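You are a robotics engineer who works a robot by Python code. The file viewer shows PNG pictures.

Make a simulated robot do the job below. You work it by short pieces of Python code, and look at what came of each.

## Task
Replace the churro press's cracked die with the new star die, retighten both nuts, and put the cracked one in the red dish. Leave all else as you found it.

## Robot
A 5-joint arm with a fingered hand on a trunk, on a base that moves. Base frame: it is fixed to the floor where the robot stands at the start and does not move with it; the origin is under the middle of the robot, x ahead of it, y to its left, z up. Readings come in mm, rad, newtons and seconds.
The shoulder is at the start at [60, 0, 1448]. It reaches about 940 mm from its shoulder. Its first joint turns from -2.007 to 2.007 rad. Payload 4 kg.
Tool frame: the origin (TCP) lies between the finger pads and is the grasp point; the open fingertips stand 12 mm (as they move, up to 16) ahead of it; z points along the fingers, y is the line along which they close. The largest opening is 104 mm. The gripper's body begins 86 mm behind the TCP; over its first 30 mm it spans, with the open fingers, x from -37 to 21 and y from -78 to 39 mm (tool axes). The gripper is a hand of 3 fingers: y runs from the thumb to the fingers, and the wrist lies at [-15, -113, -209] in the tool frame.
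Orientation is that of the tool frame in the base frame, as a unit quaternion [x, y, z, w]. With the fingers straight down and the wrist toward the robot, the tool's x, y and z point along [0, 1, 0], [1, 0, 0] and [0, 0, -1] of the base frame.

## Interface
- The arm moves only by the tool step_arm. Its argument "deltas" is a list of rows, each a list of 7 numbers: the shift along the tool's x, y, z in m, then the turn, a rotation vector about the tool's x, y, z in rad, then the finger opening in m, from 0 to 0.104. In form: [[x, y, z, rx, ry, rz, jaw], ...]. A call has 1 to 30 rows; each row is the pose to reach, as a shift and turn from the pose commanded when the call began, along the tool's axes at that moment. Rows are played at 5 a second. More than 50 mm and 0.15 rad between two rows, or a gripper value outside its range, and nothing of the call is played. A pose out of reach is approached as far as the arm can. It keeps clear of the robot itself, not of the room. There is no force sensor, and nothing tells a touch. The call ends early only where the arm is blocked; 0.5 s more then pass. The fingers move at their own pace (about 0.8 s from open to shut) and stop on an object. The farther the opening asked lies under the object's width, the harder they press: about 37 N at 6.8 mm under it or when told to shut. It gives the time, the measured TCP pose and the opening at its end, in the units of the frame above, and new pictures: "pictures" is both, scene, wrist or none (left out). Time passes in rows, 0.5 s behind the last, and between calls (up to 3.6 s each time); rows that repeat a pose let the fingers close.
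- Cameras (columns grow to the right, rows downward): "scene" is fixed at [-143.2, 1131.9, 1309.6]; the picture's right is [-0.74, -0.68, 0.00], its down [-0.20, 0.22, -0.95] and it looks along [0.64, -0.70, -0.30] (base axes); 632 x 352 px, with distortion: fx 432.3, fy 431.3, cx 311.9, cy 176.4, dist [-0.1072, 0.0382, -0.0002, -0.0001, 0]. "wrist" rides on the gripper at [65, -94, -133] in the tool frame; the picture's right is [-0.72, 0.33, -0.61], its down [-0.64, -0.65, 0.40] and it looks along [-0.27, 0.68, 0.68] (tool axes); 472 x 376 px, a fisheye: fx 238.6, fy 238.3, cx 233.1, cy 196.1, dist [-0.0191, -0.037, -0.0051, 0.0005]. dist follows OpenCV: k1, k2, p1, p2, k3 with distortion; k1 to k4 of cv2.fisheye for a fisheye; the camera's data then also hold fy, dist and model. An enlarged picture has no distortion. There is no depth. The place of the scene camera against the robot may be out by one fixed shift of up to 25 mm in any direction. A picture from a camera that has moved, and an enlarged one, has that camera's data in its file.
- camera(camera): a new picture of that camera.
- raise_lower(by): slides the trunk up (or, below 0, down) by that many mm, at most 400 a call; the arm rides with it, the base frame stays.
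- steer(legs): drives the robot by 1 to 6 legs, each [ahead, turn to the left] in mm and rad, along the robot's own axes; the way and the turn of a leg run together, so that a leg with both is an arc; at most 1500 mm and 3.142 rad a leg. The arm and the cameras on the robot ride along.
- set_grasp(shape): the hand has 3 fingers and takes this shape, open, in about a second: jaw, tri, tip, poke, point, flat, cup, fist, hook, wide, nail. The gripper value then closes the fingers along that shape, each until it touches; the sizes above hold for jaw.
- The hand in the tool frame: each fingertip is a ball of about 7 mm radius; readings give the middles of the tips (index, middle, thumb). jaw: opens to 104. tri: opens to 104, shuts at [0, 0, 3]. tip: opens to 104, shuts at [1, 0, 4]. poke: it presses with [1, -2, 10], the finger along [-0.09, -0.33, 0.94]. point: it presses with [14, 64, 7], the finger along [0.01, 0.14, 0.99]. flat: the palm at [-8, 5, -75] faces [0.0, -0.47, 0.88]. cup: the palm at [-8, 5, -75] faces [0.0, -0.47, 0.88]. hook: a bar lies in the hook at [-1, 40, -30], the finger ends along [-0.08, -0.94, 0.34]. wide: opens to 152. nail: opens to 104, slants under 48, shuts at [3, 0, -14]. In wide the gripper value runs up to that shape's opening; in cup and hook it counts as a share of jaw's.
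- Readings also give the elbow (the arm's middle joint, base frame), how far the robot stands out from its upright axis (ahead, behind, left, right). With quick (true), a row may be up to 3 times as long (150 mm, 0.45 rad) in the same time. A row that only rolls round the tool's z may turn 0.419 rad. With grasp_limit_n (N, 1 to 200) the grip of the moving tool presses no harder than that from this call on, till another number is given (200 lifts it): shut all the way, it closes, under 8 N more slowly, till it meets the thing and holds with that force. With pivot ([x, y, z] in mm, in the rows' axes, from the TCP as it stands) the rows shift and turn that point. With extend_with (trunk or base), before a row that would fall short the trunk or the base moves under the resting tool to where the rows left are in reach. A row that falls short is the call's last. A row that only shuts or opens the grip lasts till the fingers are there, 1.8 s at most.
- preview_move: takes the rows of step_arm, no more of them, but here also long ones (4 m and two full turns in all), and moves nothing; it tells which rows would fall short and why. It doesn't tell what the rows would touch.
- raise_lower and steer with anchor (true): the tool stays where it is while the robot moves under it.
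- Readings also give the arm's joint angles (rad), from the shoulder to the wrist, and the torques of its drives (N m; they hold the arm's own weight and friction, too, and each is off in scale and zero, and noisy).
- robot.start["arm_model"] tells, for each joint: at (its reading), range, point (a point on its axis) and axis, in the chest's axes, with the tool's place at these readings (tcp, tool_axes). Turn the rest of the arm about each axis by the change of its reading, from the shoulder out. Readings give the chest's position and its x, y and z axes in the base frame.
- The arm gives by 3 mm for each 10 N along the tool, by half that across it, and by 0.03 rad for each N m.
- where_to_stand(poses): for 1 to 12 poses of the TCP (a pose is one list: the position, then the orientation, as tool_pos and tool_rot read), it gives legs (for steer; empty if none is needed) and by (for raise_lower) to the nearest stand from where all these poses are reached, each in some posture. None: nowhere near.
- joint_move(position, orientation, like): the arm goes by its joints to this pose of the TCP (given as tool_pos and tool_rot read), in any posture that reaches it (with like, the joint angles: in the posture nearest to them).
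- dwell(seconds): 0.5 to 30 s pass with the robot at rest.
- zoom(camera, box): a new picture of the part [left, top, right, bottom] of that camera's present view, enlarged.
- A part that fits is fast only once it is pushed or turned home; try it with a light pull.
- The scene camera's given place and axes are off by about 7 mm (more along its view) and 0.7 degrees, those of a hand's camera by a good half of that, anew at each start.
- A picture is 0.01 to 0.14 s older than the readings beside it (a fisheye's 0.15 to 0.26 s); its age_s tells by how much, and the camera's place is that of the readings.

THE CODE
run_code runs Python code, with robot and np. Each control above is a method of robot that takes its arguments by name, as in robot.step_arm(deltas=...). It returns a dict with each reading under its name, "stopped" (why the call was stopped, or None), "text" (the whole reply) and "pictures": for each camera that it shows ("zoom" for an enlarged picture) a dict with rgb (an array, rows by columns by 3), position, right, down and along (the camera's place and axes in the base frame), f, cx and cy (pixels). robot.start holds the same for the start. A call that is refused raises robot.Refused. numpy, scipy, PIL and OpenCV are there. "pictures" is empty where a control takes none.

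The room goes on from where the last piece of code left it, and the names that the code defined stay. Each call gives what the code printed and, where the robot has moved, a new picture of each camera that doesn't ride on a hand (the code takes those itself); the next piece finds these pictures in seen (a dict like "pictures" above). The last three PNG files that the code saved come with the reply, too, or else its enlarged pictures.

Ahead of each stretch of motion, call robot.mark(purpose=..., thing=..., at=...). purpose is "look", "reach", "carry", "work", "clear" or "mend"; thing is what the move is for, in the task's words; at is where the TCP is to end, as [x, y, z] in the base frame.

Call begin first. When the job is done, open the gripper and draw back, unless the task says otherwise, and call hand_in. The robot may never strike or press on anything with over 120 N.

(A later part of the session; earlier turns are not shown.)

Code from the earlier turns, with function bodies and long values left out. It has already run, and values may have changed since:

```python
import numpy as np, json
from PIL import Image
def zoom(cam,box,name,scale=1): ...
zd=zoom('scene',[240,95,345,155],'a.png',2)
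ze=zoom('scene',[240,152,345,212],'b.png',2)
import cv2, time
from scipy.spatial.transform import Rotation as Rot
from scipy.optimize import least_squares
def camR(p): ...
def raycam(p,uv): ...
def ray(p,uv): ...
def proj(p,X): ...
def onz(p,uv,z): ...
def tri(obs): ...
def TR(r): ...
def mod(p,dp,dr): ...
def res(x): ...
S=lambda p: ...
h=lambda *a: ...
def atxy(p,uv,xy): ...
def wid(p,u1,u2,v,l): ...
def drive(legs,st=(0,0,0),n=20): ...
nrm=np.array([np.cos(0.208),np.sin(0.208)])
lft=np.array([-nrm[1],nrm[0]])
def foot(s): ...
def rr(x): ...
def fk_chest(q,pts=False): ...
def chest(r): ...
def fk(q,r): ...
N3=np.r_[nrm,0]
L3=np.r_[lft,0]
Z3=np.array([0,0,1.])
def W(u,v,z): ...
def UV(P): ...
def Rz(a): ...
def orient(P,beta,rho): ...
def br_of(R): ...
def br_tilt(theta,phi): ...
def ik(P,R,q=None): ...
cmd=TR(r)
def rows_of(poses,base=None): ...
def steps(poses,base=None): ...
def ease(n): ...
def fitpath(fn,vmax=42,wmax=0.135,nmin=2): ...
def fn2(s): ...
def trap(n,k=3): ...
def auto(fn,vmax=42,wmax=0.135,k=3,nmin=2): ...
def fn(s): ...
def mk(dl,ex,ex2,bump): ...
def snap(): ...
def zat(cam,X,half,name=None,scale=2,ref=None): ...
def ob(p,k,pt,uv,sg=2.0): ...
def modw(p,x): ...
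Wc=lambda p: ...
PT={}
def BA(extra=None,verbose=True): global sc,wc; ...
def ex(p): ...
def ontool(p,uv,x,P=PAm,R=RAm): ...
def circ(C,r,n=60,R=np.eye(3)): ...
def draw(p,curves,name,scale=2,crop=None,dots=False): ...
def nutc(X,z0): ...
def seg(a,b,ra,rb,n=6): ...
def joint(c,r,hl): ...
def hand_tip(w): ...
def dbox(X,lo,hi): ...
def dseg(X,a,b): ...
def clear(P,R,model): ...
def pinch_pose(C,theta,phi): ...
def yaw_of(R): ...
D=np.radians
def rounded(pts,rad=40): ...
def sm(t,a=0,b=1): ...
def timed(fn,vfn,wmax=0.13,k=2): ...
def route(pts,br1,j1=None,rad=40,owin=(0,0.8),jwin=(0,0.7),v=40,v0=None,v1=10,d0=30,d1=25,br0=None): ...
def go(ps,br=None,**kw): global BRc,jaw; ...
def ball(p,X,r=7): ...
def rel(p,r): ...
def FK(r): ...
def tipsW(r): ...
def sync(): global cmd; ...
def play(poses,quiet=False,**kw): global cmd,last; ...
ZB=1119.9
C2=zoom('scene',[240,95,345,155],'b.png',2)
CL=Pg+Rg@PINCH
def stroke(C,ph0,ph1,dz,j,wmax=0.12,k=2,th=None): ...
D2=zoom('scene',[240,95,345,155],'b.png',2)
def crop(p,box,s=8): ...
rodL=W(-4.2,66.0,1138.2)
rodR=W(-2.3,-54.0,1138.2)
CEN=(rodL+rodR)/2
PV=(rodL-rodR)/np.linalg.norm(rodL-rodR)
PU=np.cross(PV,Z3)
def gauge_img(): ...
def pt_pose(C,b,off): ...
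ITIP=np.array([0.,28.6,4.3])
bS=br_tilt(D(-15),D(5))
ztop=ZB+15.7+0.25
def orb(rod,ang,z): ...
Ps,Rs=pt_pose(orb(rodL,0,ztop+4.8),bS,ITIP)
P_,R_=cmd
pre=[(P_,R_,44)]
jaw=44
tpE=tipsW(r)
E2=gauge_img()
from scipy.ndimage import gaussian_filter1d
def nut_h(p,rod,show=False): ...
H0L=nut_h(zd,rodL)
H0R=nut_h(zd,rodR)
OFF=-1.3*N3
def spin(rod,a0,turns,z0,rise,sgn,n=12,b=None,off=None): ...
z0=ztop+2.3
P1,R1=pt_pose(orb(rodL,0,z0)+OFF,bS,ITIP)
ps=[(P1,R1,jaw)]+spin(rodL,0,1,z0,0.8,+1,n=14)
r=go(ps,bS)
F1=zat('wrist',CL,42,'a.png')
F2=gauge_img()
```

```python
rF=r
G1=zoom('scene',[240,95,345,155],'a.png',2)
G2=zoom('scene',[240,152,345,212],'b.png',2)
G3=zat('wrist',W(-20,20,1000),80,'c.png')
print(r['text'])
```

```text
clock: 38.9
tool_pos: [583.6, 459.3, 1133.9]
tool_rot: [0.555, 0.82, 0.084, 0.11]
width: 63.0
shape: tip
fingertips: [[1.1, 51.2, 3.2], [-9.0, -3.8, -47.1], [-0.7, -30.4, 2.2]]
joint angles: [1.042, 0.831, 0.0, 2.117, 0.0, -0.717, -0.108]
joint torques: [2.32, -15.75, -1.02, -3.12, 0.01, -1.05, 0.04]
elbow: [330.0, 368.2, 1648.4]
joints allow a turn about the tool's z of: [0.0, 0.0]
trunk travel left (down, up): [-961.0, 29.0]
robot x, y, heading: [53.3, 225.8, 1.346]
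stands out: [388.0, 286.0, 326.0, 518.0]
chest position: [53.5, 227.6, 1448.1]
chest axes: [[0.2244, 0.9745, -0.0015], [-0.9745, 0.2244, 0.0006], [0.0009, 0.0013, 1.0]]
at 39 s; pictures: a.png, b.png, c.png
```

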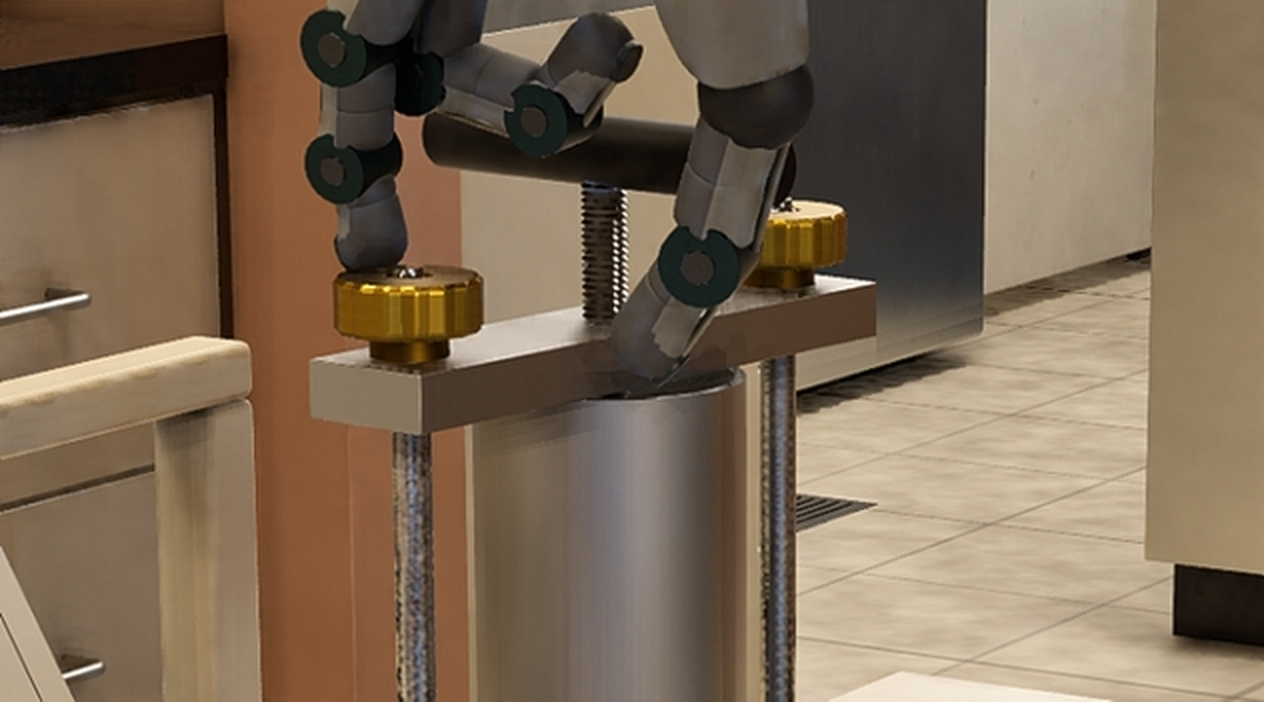

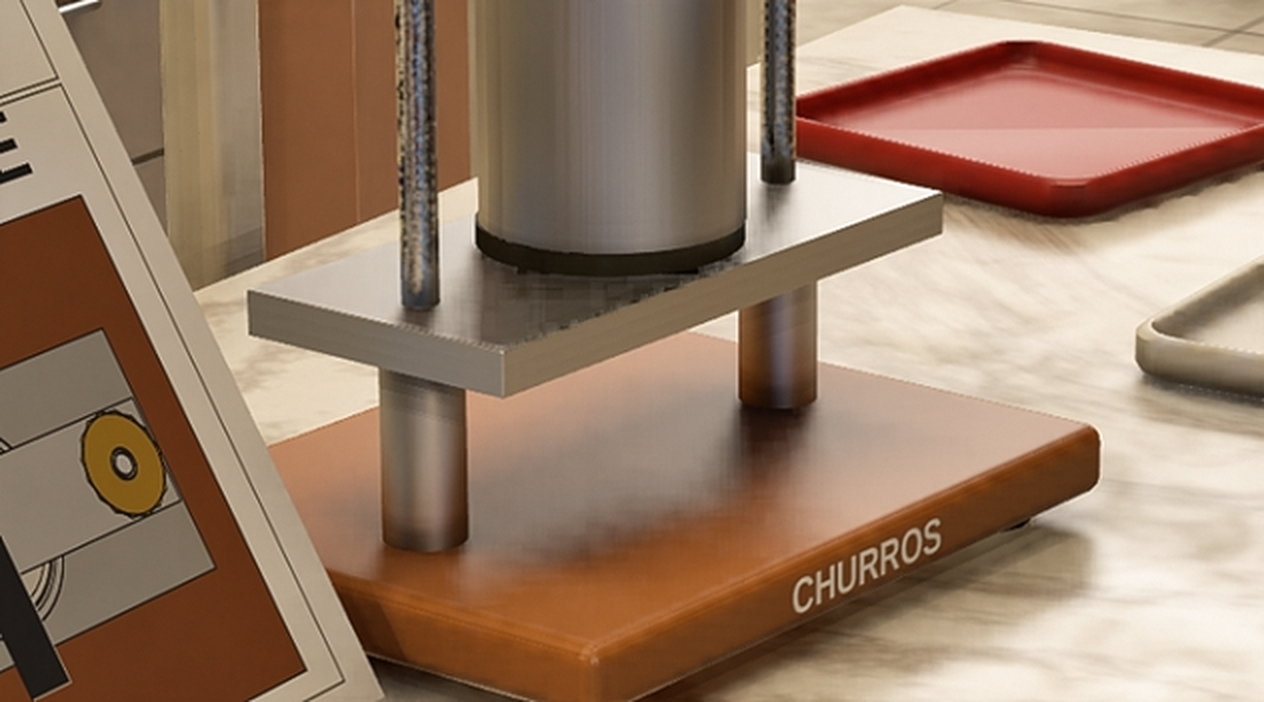

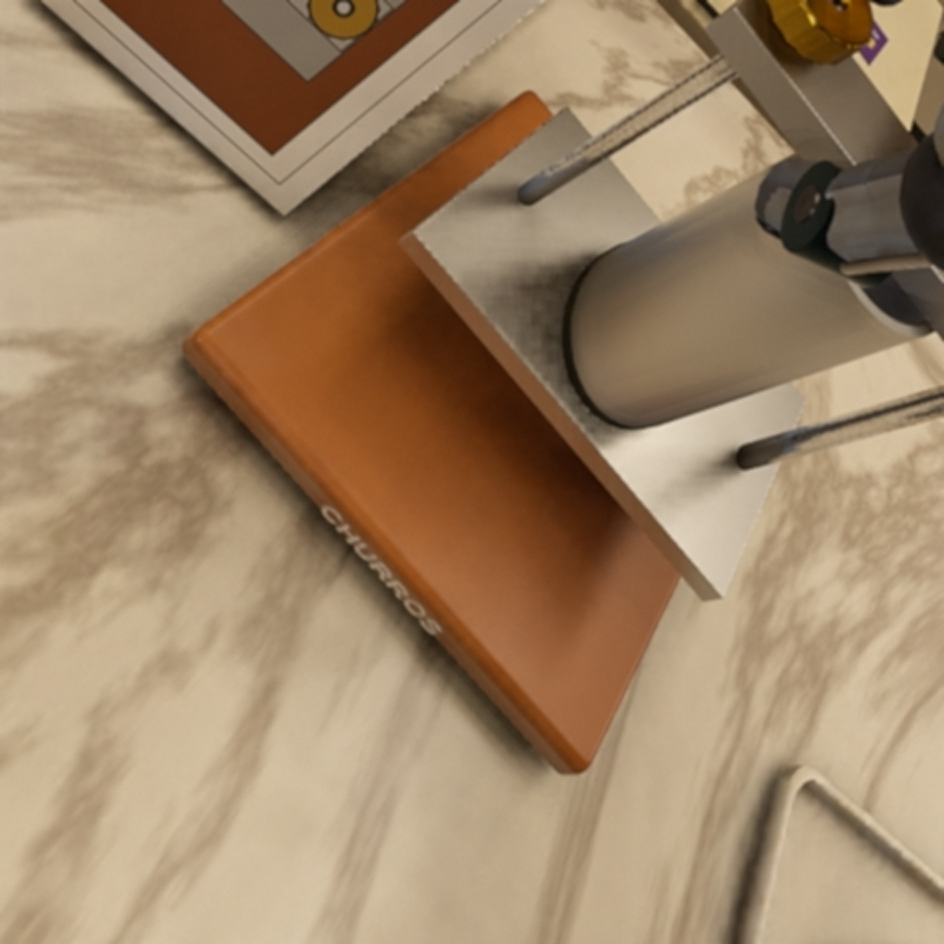

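```python
M0={k:PT[k].copy() for k in PT}
# rigid model in the press's own frame (origin: middle between the rods, z absolute)
def toloc(X): return np.array([(X-CEN)@PU,(X-CEN)@PV,X[2]])
MODEL={k:toloc(M0[k]) for k in ['barLF','barLB','barLFb','rodL','plLF','plLB','plRF','plLFb','plRFb','footL']}
MODEL['barRF']=toloc(onz(S(zd),h(832,269),M0['barLF'][2]))
MODEL['footR']=toloc(onz(S(ze),h(747,163),M0['plLF'][2]))
for k,v in MODEL.items(): print(k,v.round(1))
def fitpress(obs,x0=None,tilt=True):
    def T(x):
        R=Rot.from_rotvec([x[3],x[4],0]).as_matrix()@Rz(x[2]);return R,np.array([x[0],x[1],x[5]])
    def f(x):
        R,t=T(x);e=[]
        for p,nm,uv,sg in obs:
            X=R@(MODEL[nm]-[0,0,921])+t+[0,0,921];e+=list((proj(p,X)[0]*2-uv)/sg)
        k=0.05 if tilt else 1e-5
        return np.r_[e,x[3]/k,x[4]/k,x[5]/(3 if tilt else 0.3)]
    s=least_squares(f,[CEN[0],CEN[1],np.arctan2(PU[1],PU[0]),0,0,0],x_scale=[1,1,.01,.01,.01,1]);x=s.x
    print('centre',UV(np.r_[x[:2],0]).round(1),'yaw',np.degrees(x[2]-0.208).round(2),'tilt',np.degrees(x[3:5]).round(2),'dz',x[5].round(2),'rms',np.sqrt((s.fun**2).mean()).round(2))
    return x
oS=[(S(G1),n,uv,2) for n,uv in [('barLF',(421,372)),('barLB',(310,358)),('barLFb',(421,433)),('barRF',(876,281)),('rodL',(407,268))]]
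oS+=[(S(G2),n,uv,2) for n,uv in [('plLF',(504,348)),('plLB',(248,291)),('plRF',(942,193)),('plLFb',(504,397)),('plRFb',(942,233)),('footL',(420,302)),('footR',(779,179))]]
oW=[(Wc(G3),n,uv,4) for n,uv in [('plLF',(412,233)),('plLB',(567,109)),('plRF',(720,597)),('footL',(530,194)),('footR',(749,457))]]+[(Wc(F1),'barLF',(97,303),12),(Wc(F1),'rodL',(459,252),12)]
x1=fitpress(oS);x2=fitpress(oS,tilt=False);x3=fitpress(oW,tilt=False);x4=fitpress(oS+oW)
print('before',UV(CEN),np.degrees(np.arctan2(PU[1],PU[0])-0.208))
```

```text
barLF [ -14.7   73.5 1119.9]
barLB [  14.7   73.6 1119.8]
barLFb [ -14.9   73.7 1108.3]
rodL [   0.    59.8 1138.3]
plLF [-34.7  74.9 992.6]
plLB [ 34.2  75.7 992.5]
plRF [-34.7 -73.5 992.5]
plLFb [-34.5  75.1 983.2]
plRFb [-34.6 -73.6 982.8]
footL [  0.7  60.1 992.4]
barRF [ -15.8  -71.  1119.9]
footR [ -1.1 -57.9 992.6]
centre [-11.3  15.5   0. ] yaw -6.0 tilt [ 0.07 -0.15] dz 0.49 rms 0.88
centre [-10.8  14.2   0. ] yaw -6.05 tilt [ 0. -0.] dz 0.13 rms 0.95
centre [-9.6 17.6  0. ] yaw -5.87 tilt [-0.  0.] dz 0.11 rms 0.96
centre [-11.9  17.    0. ] yaw -5.9 tilt [-0.04 -0.35] dz 1.19 rms 1.26
before [  -3.25    6.   1138.2 ] 0.9071073784305738
at 39 s; pictures: none, as the robot has not moved
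```

```python
# the same fit on the first pictures gives the reference for scene-only tracking
o0=[(S(zd),n,uv,2) for n,uv in [('barLF',(456,367)),('barLB',(332,356)),('barLFb',(456,427)),('barRF',(832,269)),('rodL',(430,261))]]
o0+=[(S(ze),n,uv,2) for n,uv in [('plLF',(543,335)),('plLB',(265,287)),('plRF',(910,169)),('plLFb',(543,381)),('plRFb',(910,209)),('footL',(442,294)),('footR',(747,163))]]
x0_=fitpress(o0,tilt=False)
xx=fitpress(oS+[(p,n,uv,sg*0.7) for p,n,uv,sg in oW],tilt=False)
def setpress(x):
    global CEN,PU,PV,rodL,rodR
    CEN=np.array([x[0],x[1],1138.2]);PU=np.array([np.cos(x[2]),np.sin(x[2]),0]);PV=np.cross(Z3,PU);rodL=CEN+60*PV;rodR=CEN-60*PV
CEN0,PU0=CEN.copy(),PU.copy()
setpress(xx);print(UV(rodL),UV(rodR))
print('h',nut_h(G1,rodL)-H0L,nut_h(G1,rodR)-H0R)
Image.fromarray(np.hstack([crop(zd,(165,120,265,220),6),crop(G1,(153,120,253,220),6)])).save('a.png')
draw(Wc(F1),nutc(rodL,ZB+1),'b.png')
```

```text
centre [-3.2  5.9  0. ] yaw 0.86 tilt [ 0. -0.] dz 0.0 rms 0.42
centre [-12.2  16.9   0. ] yaw -5.81 tilt [ 0. -0.] dz 0.9 rms 1.74
[  -6.099   76.613 1138.2  ] [ -18.248  -42.771 1138.2  ]
h 1.0499999999999998 0.4500000000000002
at 39 s; pictures: a.png, b.png
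```

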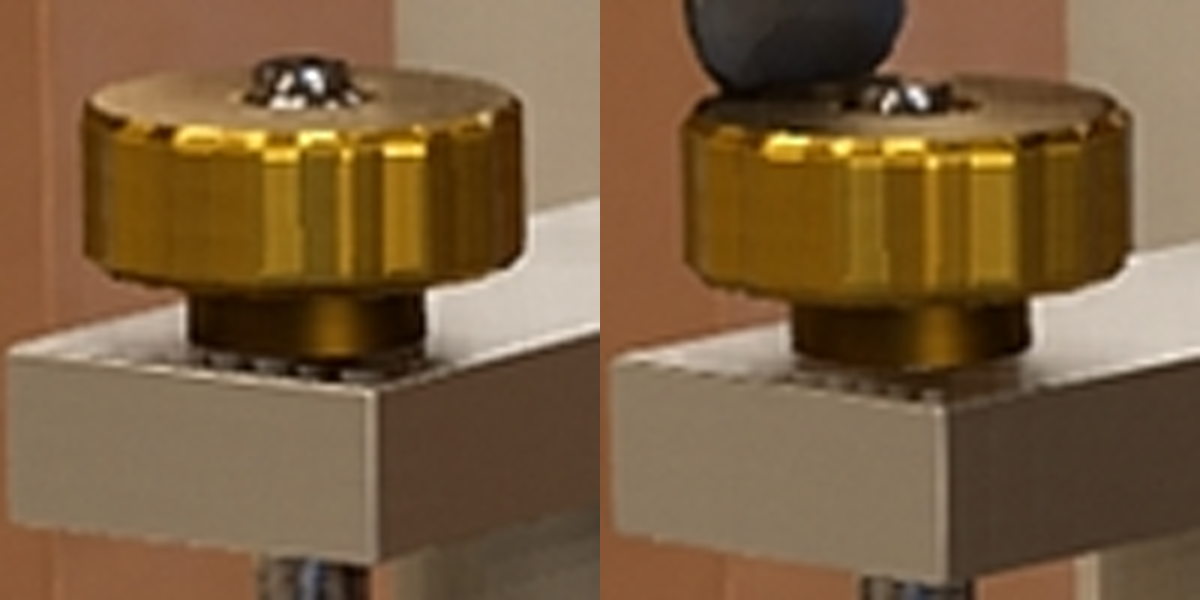

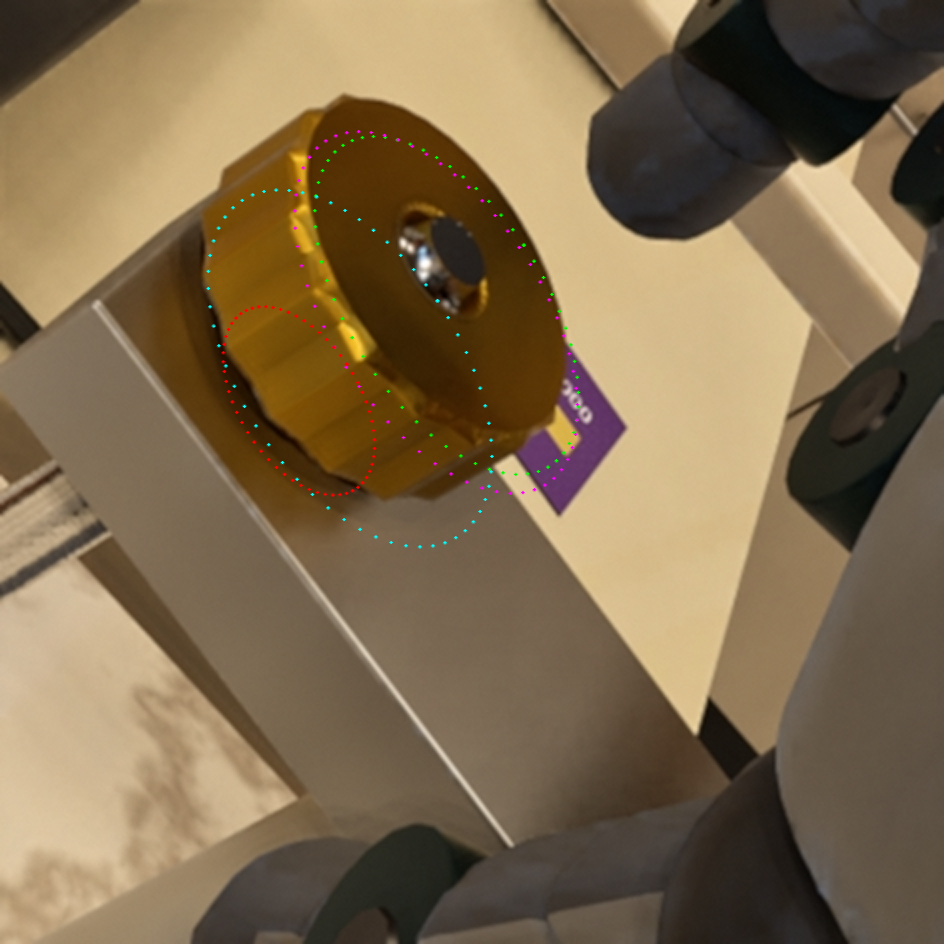

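```python
print(F1['position'],G3['position'],F1['along'],G3['along'])
H1=zat('wrist',rodL-[0,0,6],42);print(H1['position'],H1['along'])
draw(Wc(H1),nutc(rodL,ZB+0.8),'b.png')
r=robot.dwell(seconds=0.5);last=r;print(r['text'])
P,R=FK(r);print(UV(P),UV(cmd[0]),R.T@(H1['position']-P))
```

```text
[ 437.5  481.1 1232.7] [ 438.3  480.7 1232.7] [ 0.892  0.014 -0.452] [ 0.893  0.014 -0.45 ]
[ 438.3  480.7 1232.7] [ 0.893  0.014 -0.45 ]
clock: 39.8
tool_pos: [584.5, 457.4, 1136.5]
tool_rot: [0.557, 0.819, 0.087, 0.109]
width: 46.1
shape: tip
fingertips: [[0.9, 30.7, 4.0], [-9.0, -3.8, -47.1], [-0.7, -30.4, 2.2]]
joint angles: [1.042, 0.829, 0.0, 2.119, 0.0, -0.723, -0.105]
joint torques: [0.61, -13.35, -1.01, -0.62, -0.03, 0.17, -0.08]
elbow: [328.9, 365.0, 1644.7]
trunk travel left (down, up): [-961.0, 29.0]
robot x, y, heading: [53.1, 225.4, 1.346]
stands out: [381.0, 286.0, 326.0, 504.0]
chest position: [52.9, 225.2, 1447.2]
chest axes: [[0.2258, 0.9742, 0.0], [-0.9742, 0.2258, 0.0002], [0.0001, -0.0001, 1.0]]
[ -22.258   60.916 1135.717] [ -23.534   61.358 1135.691] [  66.653  -95.195 -132.798]
at 40 s; pictures: scene, b.png
```

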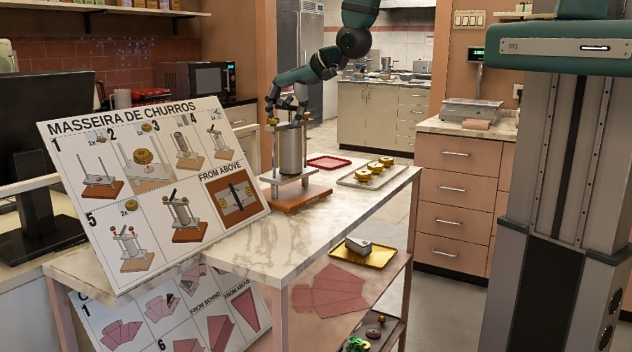

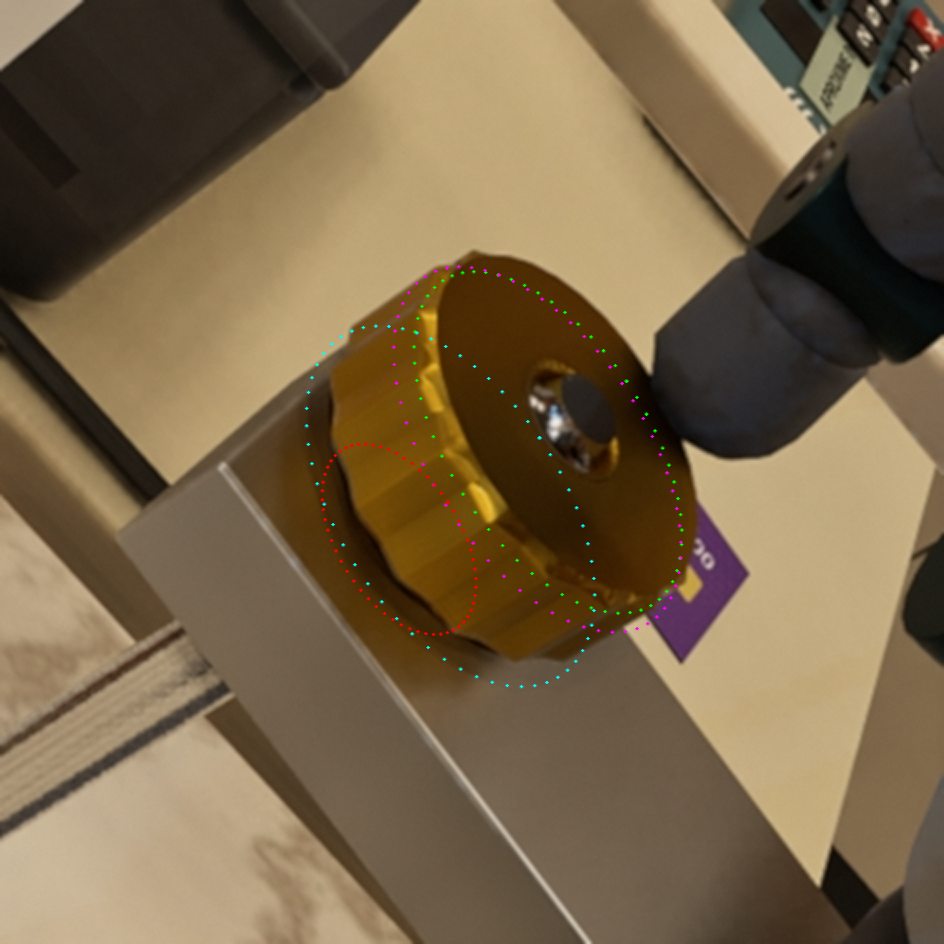

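```python
setpress([*(W(-10.5,16.5,0)[:2]),0.208+D(-5.9)])
def theta_of(hn): return D(min(11,5+2.2*hn))
PINCH=np.array([0,-1.6,3.6])
def nutC(rod,hn): return np.array([rod[0],rod[1],ZB+10.3+hn])
def phi_range(rod,hn,marg=4.5,lim=45,wopen=42):
    th=theta_of(hn);out=[]
    for sg in (-1,1):
        ph=0
        while abs(ph)<lim:
            P,R=pinch_pose(nutC(rod,hn),th,D(ph+sg))
            c=np.minimum(clear(P,R,hand_tip(wopen)),clear(P,R,hand_tip(26)))
            if c[1:].min()<marg: break
            ph+=sg
        out.append(ph)
    return out
for rod in (rodL,rodR):
    for hn in (0,0.8,3,6,10,14):
        a,b_=phi_range(rod,hn);y=[yaw_of(pinch_pose(nutC(rod,hn),theta_of(hn),D(p))[1]) for p in (a,b_)];print(hn,a,b_,np.round(y),round(y[1]-y[0]),clear(*pinch_pose(nutC(rod,hn),theta_of(hn),D(b_)),hand_tip(28)))
hn=0.8;ph0,ph1=phi_range(rodL,hn);th=theta_of(hn)
Pg,Rg=pinch_pose(nutC(rodL,hn),th,D(ph0));b=br_tilt(th,D(ph0))
ps=route([cmd[0]+[0,0,9],Pg+[0,0,13],Pg],b,44,rad=8,owin=(0.2,0.9),v=15,v1=6,d1=6)
for P,R,j in ps: 
    t=P+np.array([[0,28.6,4.3],[0,-30,3.2]])@R.T
    print(UV(P).round(),clear(P,R,hand_tip(j)),[(round(np.linalg.norm((x-rodL)[:2])),round(x[2]-ztop-.5)) for x in t])
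```

```text
0 -24 45 [-21.  62.] 84 [ 1.9 25.5 30.5 70. ]
0.8 -23 45 [-21.  63.] 85 [ 2.  25.7 30.2 70.3]
3 -21 45 [-23.  66.] 89 [ 2.6 26.1 29.6 71.4]
6 -21 45 [-23.  66.] 89 [ 5.4 26.4 29.6 72.7]
10 -22 45 [-24.  66.] 90 [ 9.1 26.9 29.6 74.3]
14 -23 45 [-25.  66.] 91 [13.  27.3 29.6 76. ]
0 -45 21 [-49.  31.] 79 [  1.6   6.8  22.4 146.7]
0.8 -45 20 [-50.  31.] 80 [  1.7   6.8  23.1 146.3]
3 -45 17 [-52.  30.] 83 [  2.2   7.4  25.6 145.7]
6 -45 18 [-52.  32.] 84 [  5.    7.2  25.  145.7]
10 -45 20 [-52.  34.] 87 [  8.8   6.9  23.5 145.6]
14 -45 22 [-52.  37.] 89 [ 12.6   7.4  22.4 145.9]
[ -22.   62. 1142.] [18.9 20.7 30.8 91.9] [(14, 9), (50, -5)]
[ -17.   65. 1145.] [21.4 24.8 31.6 87.9] [(18, 12), (43, -1)]
[ -14.   67. 1146.] [21.  24.7 30.5 85.9] [(21, 11), (40, 1)]
[ -12.   69. 1146.] [20.5 23.9 29.4 84.7] [(23, 10), (37, 2)]
[ -10.   70. 1146.] [20.  20.6 28.7 83.5] [(25, 8), (35, 4)]
[  -8.   71. 1146.] [19.2 17.  27.7 82.4] [(27, 7), (32, 6)]
[  -5.   73. 1145.] [17.6 13.2 26.  81. ] [(29, 4), (30, 7)]
[  -4.   74. 1142.] [14.2  8.1 22.2 79.6] [(30, 0), (28, 6)]
[  -3.   74. 1137.] [ 9.6  5.  19.4 78.3] [(30, -7), (28, 1)]
[  -3.   74. 1134.] [ 8.   4.7 18.7 77.5] [(30, -10), (28, -2)]
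at 40 s; pictures: none, as the robot has not moved
```

```python
robot.mark(purpose='mend',thing='left nut',at=Pg.tolist())
r=go(ps,b)
```

```text
t 42.2 uvz [  -2.9   75.3 1133.2] err uvz [ 0.3  1.3 -0.9] [ 0.002  0.005 -0.002] w 44.1 tq [  1.33 -16.41  -3.94  -1.02  -0.04] tips [[0.1, 28.2, 4.6], [-9.0, -3.8, -47.1], [-0.7, -30.4, 2.2]]
at 42 s; pictures: scene
```

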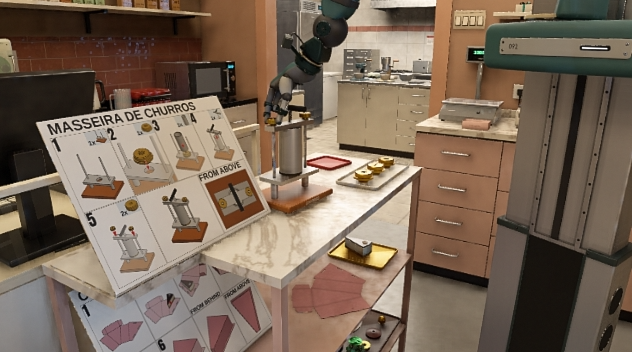

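```python
I1=zat('wrist',rodL-[0,0,6],42);I2=zoom('scene',[240,95,345,155],'b.png',2);I3=zoom('scene',[240,152,345,212],'c.png',2)
draw(Wc(I1),nutc(rodL,ZB+0.8),'a.png')
P,R=FK(last);print(R.T@(I1['position']-P))
```

```text
[  63.998  -95.436 -131.158]
at 42 s; pictures: b.png, c.png, a.png
```

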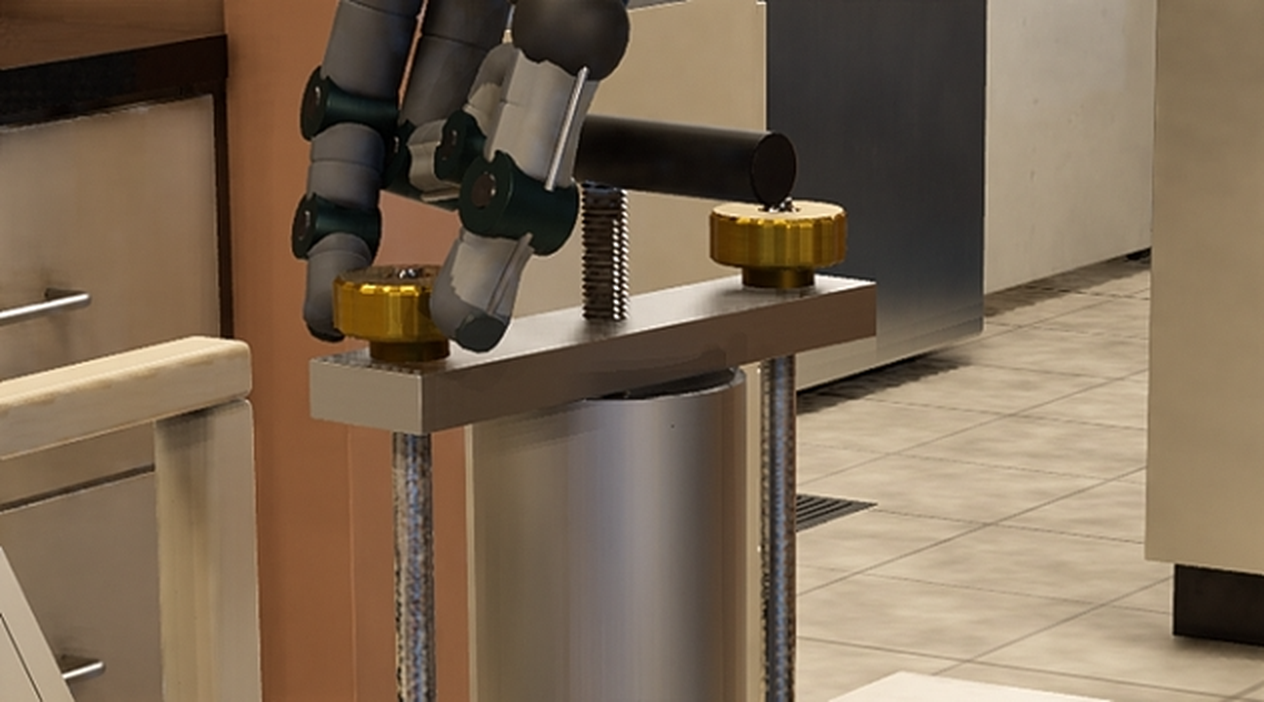

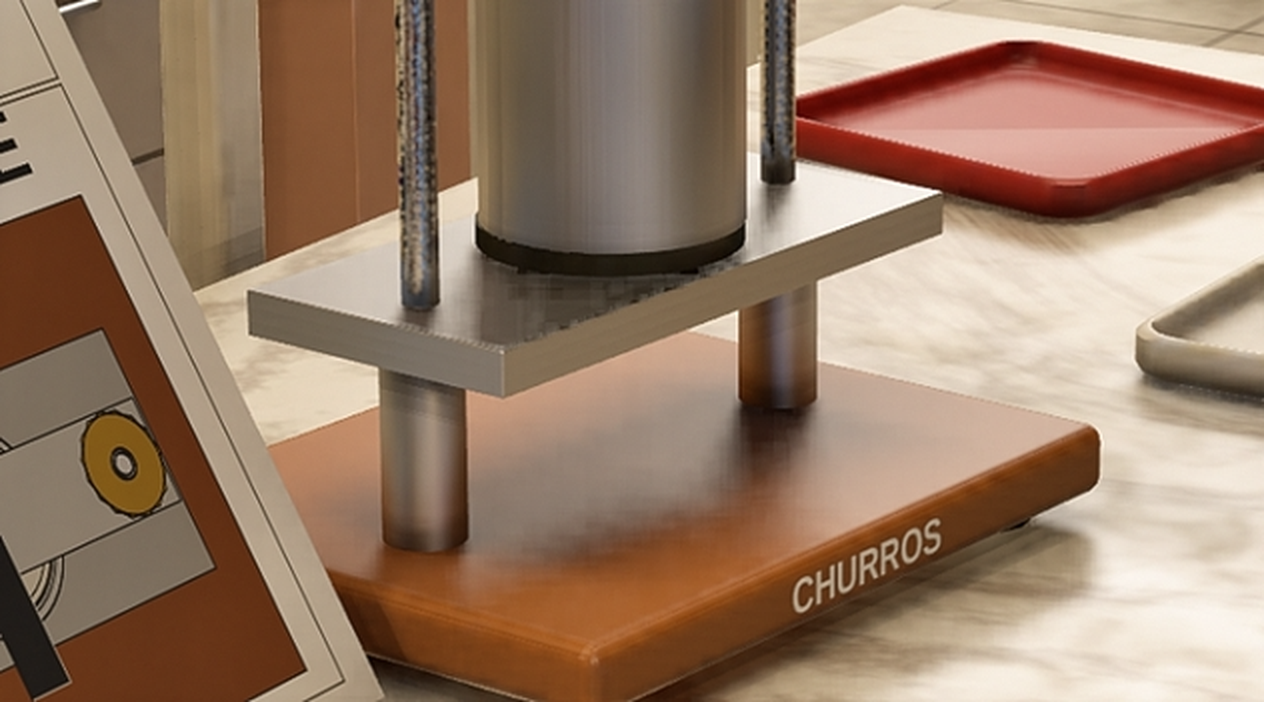

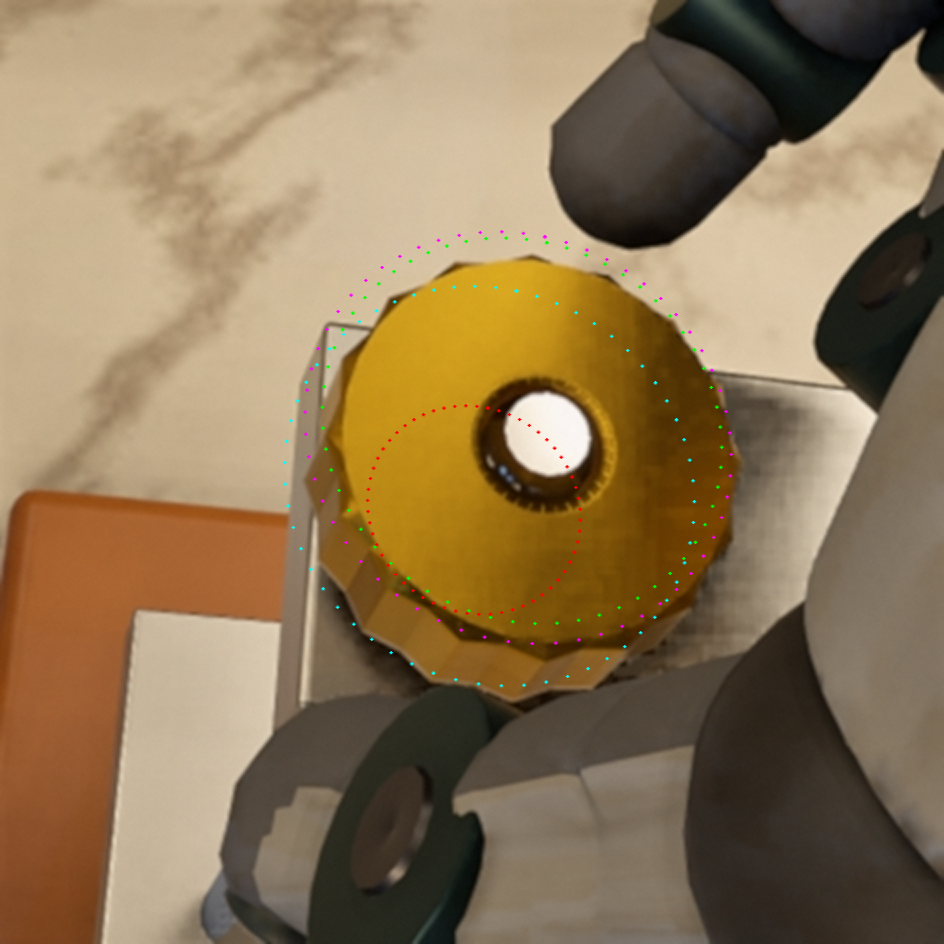

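```python
setpress([*(W(-11.2,15.1,0)[:2]),0.208+D(-5.95)])
cmd=(cmd[0]+0.9*N3+0.8*L3-0.6*Z3,cmd[1])
PBOX=[240,152,345,212]
REF=dict(img=I3,x=np.array([CEN[0],CEN[1],np.arctan2(PU[1],PU[0])]))
MODEL['baseRF']=toloc(onz(S(I3),h(1098,425),941));MODEL['baseLF']=toloc(onz(S(I3),h(594,654),941))
def loc2w(m,x): return Rz(x[2])@m+[x[0],x[1],0]
def gray(p): return cv2.GaussianBlur(cv2.cvtColor(p['rgb'],cv2.COLOR_RGB2GRAY).astype(np.float32),(0,0),0.8)
def match(g0,g1,uv,hw=9,sr=10,guess=(0,0)):
    T=cv2.getRectSubPix(g0,(2*hw+1,2*hw+1),tuple(map(float,uv)));c=np.array(uv)+guess
    I=cv2.getRectSubPix(g1,(2*(hw+sr)+1,2*(hw+sr)+1),tuple(map(float,c)))
    m=cv2.matchTemplate(I,T,cv2.TM_CCOEFF_NORMED);iy,ix=np.unravel_index(m.argmax(),m.shape);d=np.array([ix-sr,iy-sr],float)+guess
    def f(e):
        J=cv2.getRectSubPix(g1,(2*hw+1,2*hw+1),tuple(map(float,np.array(uv)+d+e)));return ((J-J.mean())/J.std()-(T-T.mean())/T.std()).ravel()
    s=least_squares(f,[1e-3,1e-3],diff_step=None,jac=lambda e:np.c_[(f(e+[.25,0])-f(e-[.25,0]))*2,(f(e+[0,.25])-f(e-[0,.25]))*2])
    return d+s.x,1-(s.fun**2).mean()/2
TRK=['plLF','plLB','plRF','plLFb','plRFb','baseRF','baseLF']
def track(update=True,verbose=True,names=None):
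    p=robot.zoom(camera='scene',box=PBOX)['pictures']['zoom'];q=S(p);g0=gray(REF['img']);g1=gray(p);x0=REF['x'];ob_=[]
    xc=np.array([CEN[0],CEN[1],np.arctan2(PU[1],PU[0])])
    for n in (names or TRK):
        uv=proj(q,loc2w(MODEL[n],x0))[0];gs=proj(q,loc2w(MODEL[n],xc))[0]-uv
        d,sc_=match(g0,g1,uv,guess=gs)
        if sc_>0.85: ob_.append((n,uv+d))
    if len(ob_)<3: print('track failed');return None
    f=lambda x: np.concatenate([proj(q,loc2w(MODEL[n],x))[0]-uv for n,uv in ob_])
    s=least_squares(f,xc,x_scale=[1,1,.01],loss='soft_l1',f_scale=0.2)
    d=s.x-xc
    if verbose: print('press moved',np.round([d[:2]@nrm,d[:2]@lft,np.degrees(d[2])],2),'now',UV(np.r_[s.x[:2],0])[:2].round(1),np.degrees(s.x[2]-0.208).round(2),'n',len(ob_),'rms',np.sqrt((s.fun**2).mean()).round(2))
    if update: setpress(s.x)
    return d
track()
H0L=nut_h(I2,rodL)-0.8;H0R=nut_h(I2,rodR);print(H0L,H0R)
PITCH=1.25
def nutpath(rod,h0,h1,ph0,ph1,j,wmax,th0=None,th1=None,k=2):
    th0=theta_of(h0) if th0 is None else th0;th1=th0 if th1 is None else th1
    def fn(t):
        P,R=pinch_pose(nutC(rod,h0+(h1-h0)*t),th0+(th1-th0)*t,D(ph0+(ph1-ph0)*t));return P,R,j
    return auto(fn,40,wmax,k)
def cycle(rod,hn,pa,pb,F=10,dh=None,back=True,pa2=None,ws=0.16,wb=0.25,jo=42,quiet=True):
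    """grip at rock angle pa, turn to pb, let go, swing back"""
    sg=np.sign(pb-pa);th=theta_of(hn)
    dh=sg*PITCH*0.235 if dh is None else dh
    P,R=pinch_pose(nutC(rod,hn),th,D(pa))
    ps=[(P,R,20)]+nutpath(rod,hn,hn+dh,pa,pb,20,ws,th)
    if np.linalg.norm(P-cmd[0])>0.7: ps=[(P,R,jo)]+ps if False else ps
    b=br_tilt(th,D(pb))
    if back:
        pa2=pa if pa2 is None else pa2
        ps+=[(ps[-1][0],ps[-1][1],jo)]+nutpath(rod,hn+dh,hn+dh,pb,pa2,jo,wb,th,theta_of(hn+dh));b=br_tilt(theta_of(hn+dh),D(pa2))
    r=go(ps,b,quick=True,grasp_limit_n=F,quiet=quiet);return r,hn+dh
hn=0.8
robot.mark(purpose='work',thing='left nut',at=Pg.tolist())
t0=time.time()
for i in range(2):
    r,hn=cycle(rodL,hn,-22,45,pa2=-21.5,quiet=False)
    track();g=gauge_img();print('planned',round(hn,2),'seen',round(nut_h(g,rodL)-H0L,2),time.time()-t0)
Image.fromarray(crop(g,(130,70,310,200),6)).save('b.png')
J1=zat('wrist',rodL-[0,0,6],42);draw(Wc(J1),nutc(rodL,ZB+hn),'a.png')
```

```text
press moved [-0.    0.01 -0.  ] now [-11.2  15.1] -5.95 n 7 rms 0.01
5.4 5.95
t 48.4 uvz [  -3.7   72.5 1134.8] err uvz [ 0.  -0.2  0.4] [ 0.003 -0.001 -0.005] w 41.1 tq [  0.93 -16.    -4.31  -0.82  -0.1 ] tips [[0.1, 28.2, 4.6], [-9.0, -3.8, -47.1], [-0.2, -29.1, 3.2]]
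press moved [-0.   -0.01  0.01] now [-11.2  15.1] -5.94 n 7 rms 0.03
planned 1.09 seen 10.0 9.724037408828735
t 54.6 uvz [  -3.7   72.6 1133.9] err uvz [ 0.1 -0.1 -0.8] [ 0.001  0.001 -0.002] w 41.4 tq [  1.21 -16.06  -4.12  -0.98  -0.12] tips [[0.1, 28.2, 4.6], [-8.8, -4.1, -48.5], [-0.2, -29.1, 3.2]]
press moved [ 0.03 -0.04  0.01] now [-11.2  15.1] -5.94 n 7 rms 0.12
planned 1.39 seen 10.25 20.02672052383423
at 55 s; pictures: scene, b.png, a.png
```

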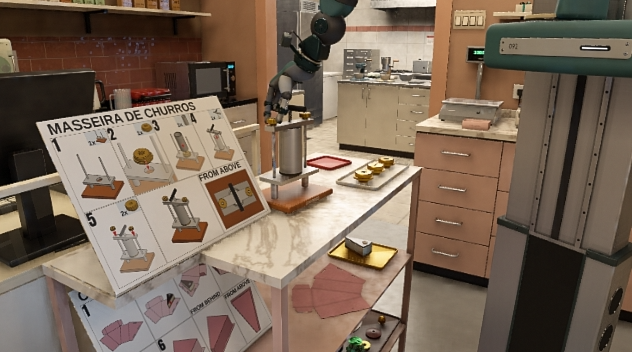

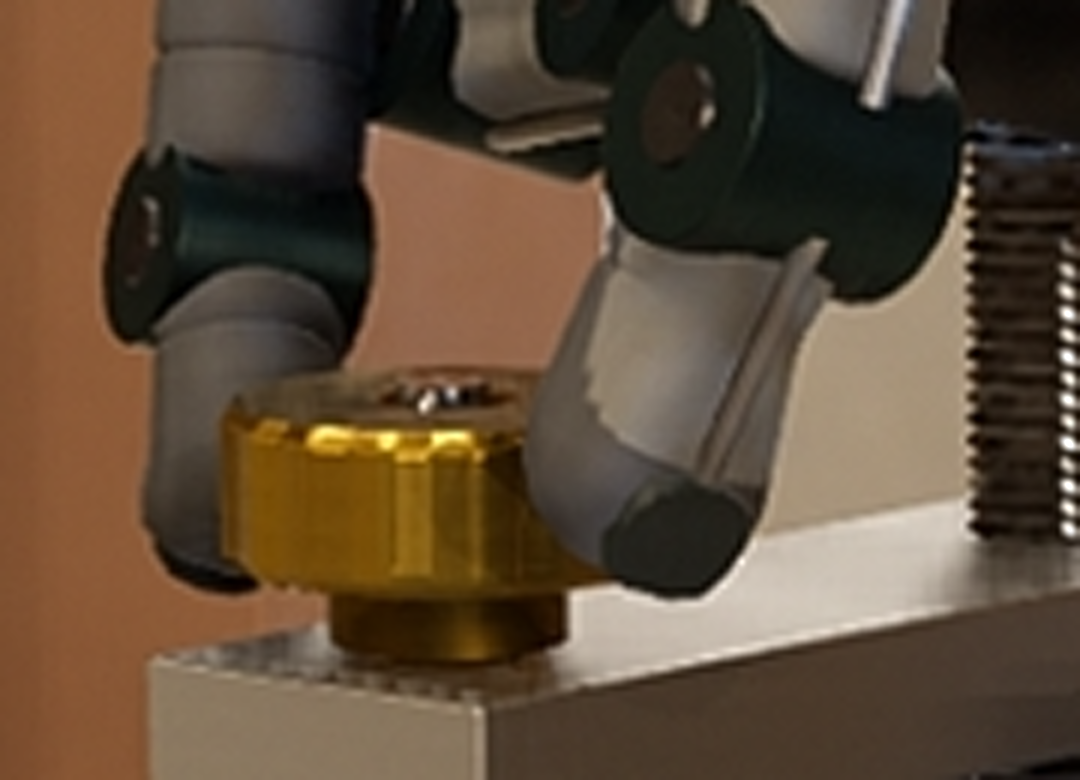

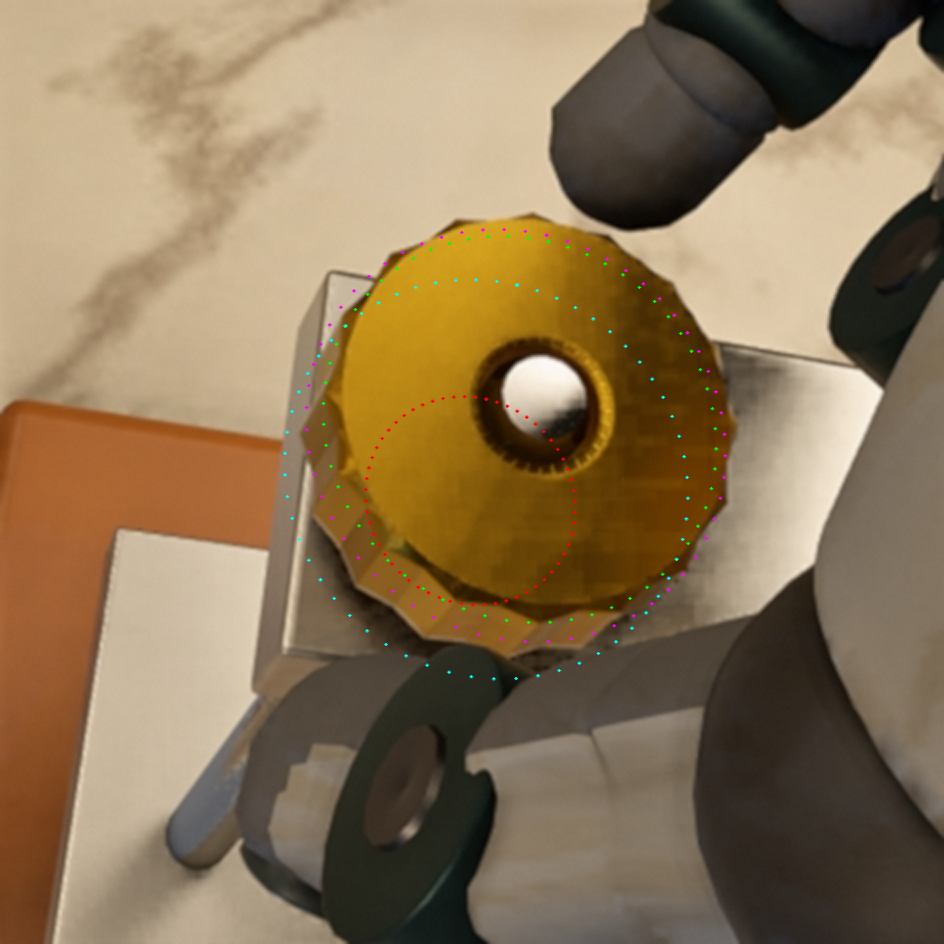

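```python
def nut_edge(p,rod,hexp,win=2.0,arange=(-0.45,0.15)):
    q=S(p);d=(q['position']-rod);d[2]=0;d/=np.linalg.norm(d);e=np.cross(Z3,d)
    zz=np.arange(ZB+5.4+hexp-win-2,ZB+5.4+hexp+win+2,0.02);prof=0
    im=p['rgb'].astype(np.float32);g=im[...,0]+im[...,1]-2*im[...,2]
    for a in np.linspace(*arange,21):
        X=rod+14.6*(np.cos(a)*d+np.sin(a)*e);uv=proj(q,np.c_[np.full(len(zz),X[0]),np.full(len(zz),X[1]),zz]).astype(np.float32)
        prof=prof+cv2.remap(g,uv[:,0][None],uv[:,1][None],cv2.INTER_CUBIC)[0]/21
    gr=gaussian_filter1d(prof,15,order=1)[100:-100];i=int(np.argmax(gr));return zz[100+i]-ZB
HL0=nut_edge(I2,rodL,0.8)-0.8;HR0=nut_edge(I2,rodR,0)
def hgt(rod,hexp,g=None,win=2.0):
    g=gauge_img() if g is None else g
    return round(float(nut_edge(g,rod,hexp,win)-(HL0 if np.allclose(rod,rodL) else HR0)),2)
print(HL0,HR0,hgt(rodL,1.4,g))
hn=hgt(rodL,1.4,g)
for i in range(9):
    pa=phi_range(rodL,hn)[0] if i==0 else pa2
    pa2=phi_range(rodL,hn+0.3)[0]
    r,hp=cycle(rodL,hn,pa,45,pa2=pa2)
    d=track(verbose=False);hs=hgt(rodL,hp);print(i,'t',r['clock'],'planned',round(hp,2),'seen',hs,'press',d.round(3),r['width'])
    if r['stopped'] or abs(hs-hp)>0.2 or np.abs(d[:2]).max()>1: hn=hs;break
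    hn=hs
g=gauge_img();Image.fromarray(crop(g,(130,70,310,200),6)).save('b.png')
J1=zat('wrist',rodL-[0,0,6],42);draw(Wc(J1),nutc(rodL,ZB+hn),'a.png')
```

```text
5.399999999996408 5.859999999996035 1.42
0 t 60.9 planned 1.71 seen 1.55 press [-0.031  0.022  0.   ] 43.7
1 t 67.2 planned 1.84 seen 1.66 press [-0.002 -0.002 -0.   ] 41.6
2 t 73.7 planned 1.95 seen 1.89 press [ 0.013 -0.008  0.   ] 41.9
3 t 80.1 planned 2.18 seen 2.2 press [-0.008  0.015  0.   ] 42.2
4 t 87.6 planned 2.49 seen 2.43 press [-0.021  0.009 -0.   ] 41.3
5 t 94.2 planned 2.72 seen 2.7 press [ 0.027 -0.015  0.   ] 42.8
6 t 100.8 planned 2.99 seen 2.91 press [-0.03   0.032 -0.   ] 42.3
7 t 108.3 planned 3.2 seen 3.34 press [ 0.01  -0.014  0.   ] 40.7
8 t 115.8 planned 3.63 seen 3.61 press [ 0.011 -0.014 -0.   ] 42.2
at 116 s; pictures: scene, b.png, a.png
```

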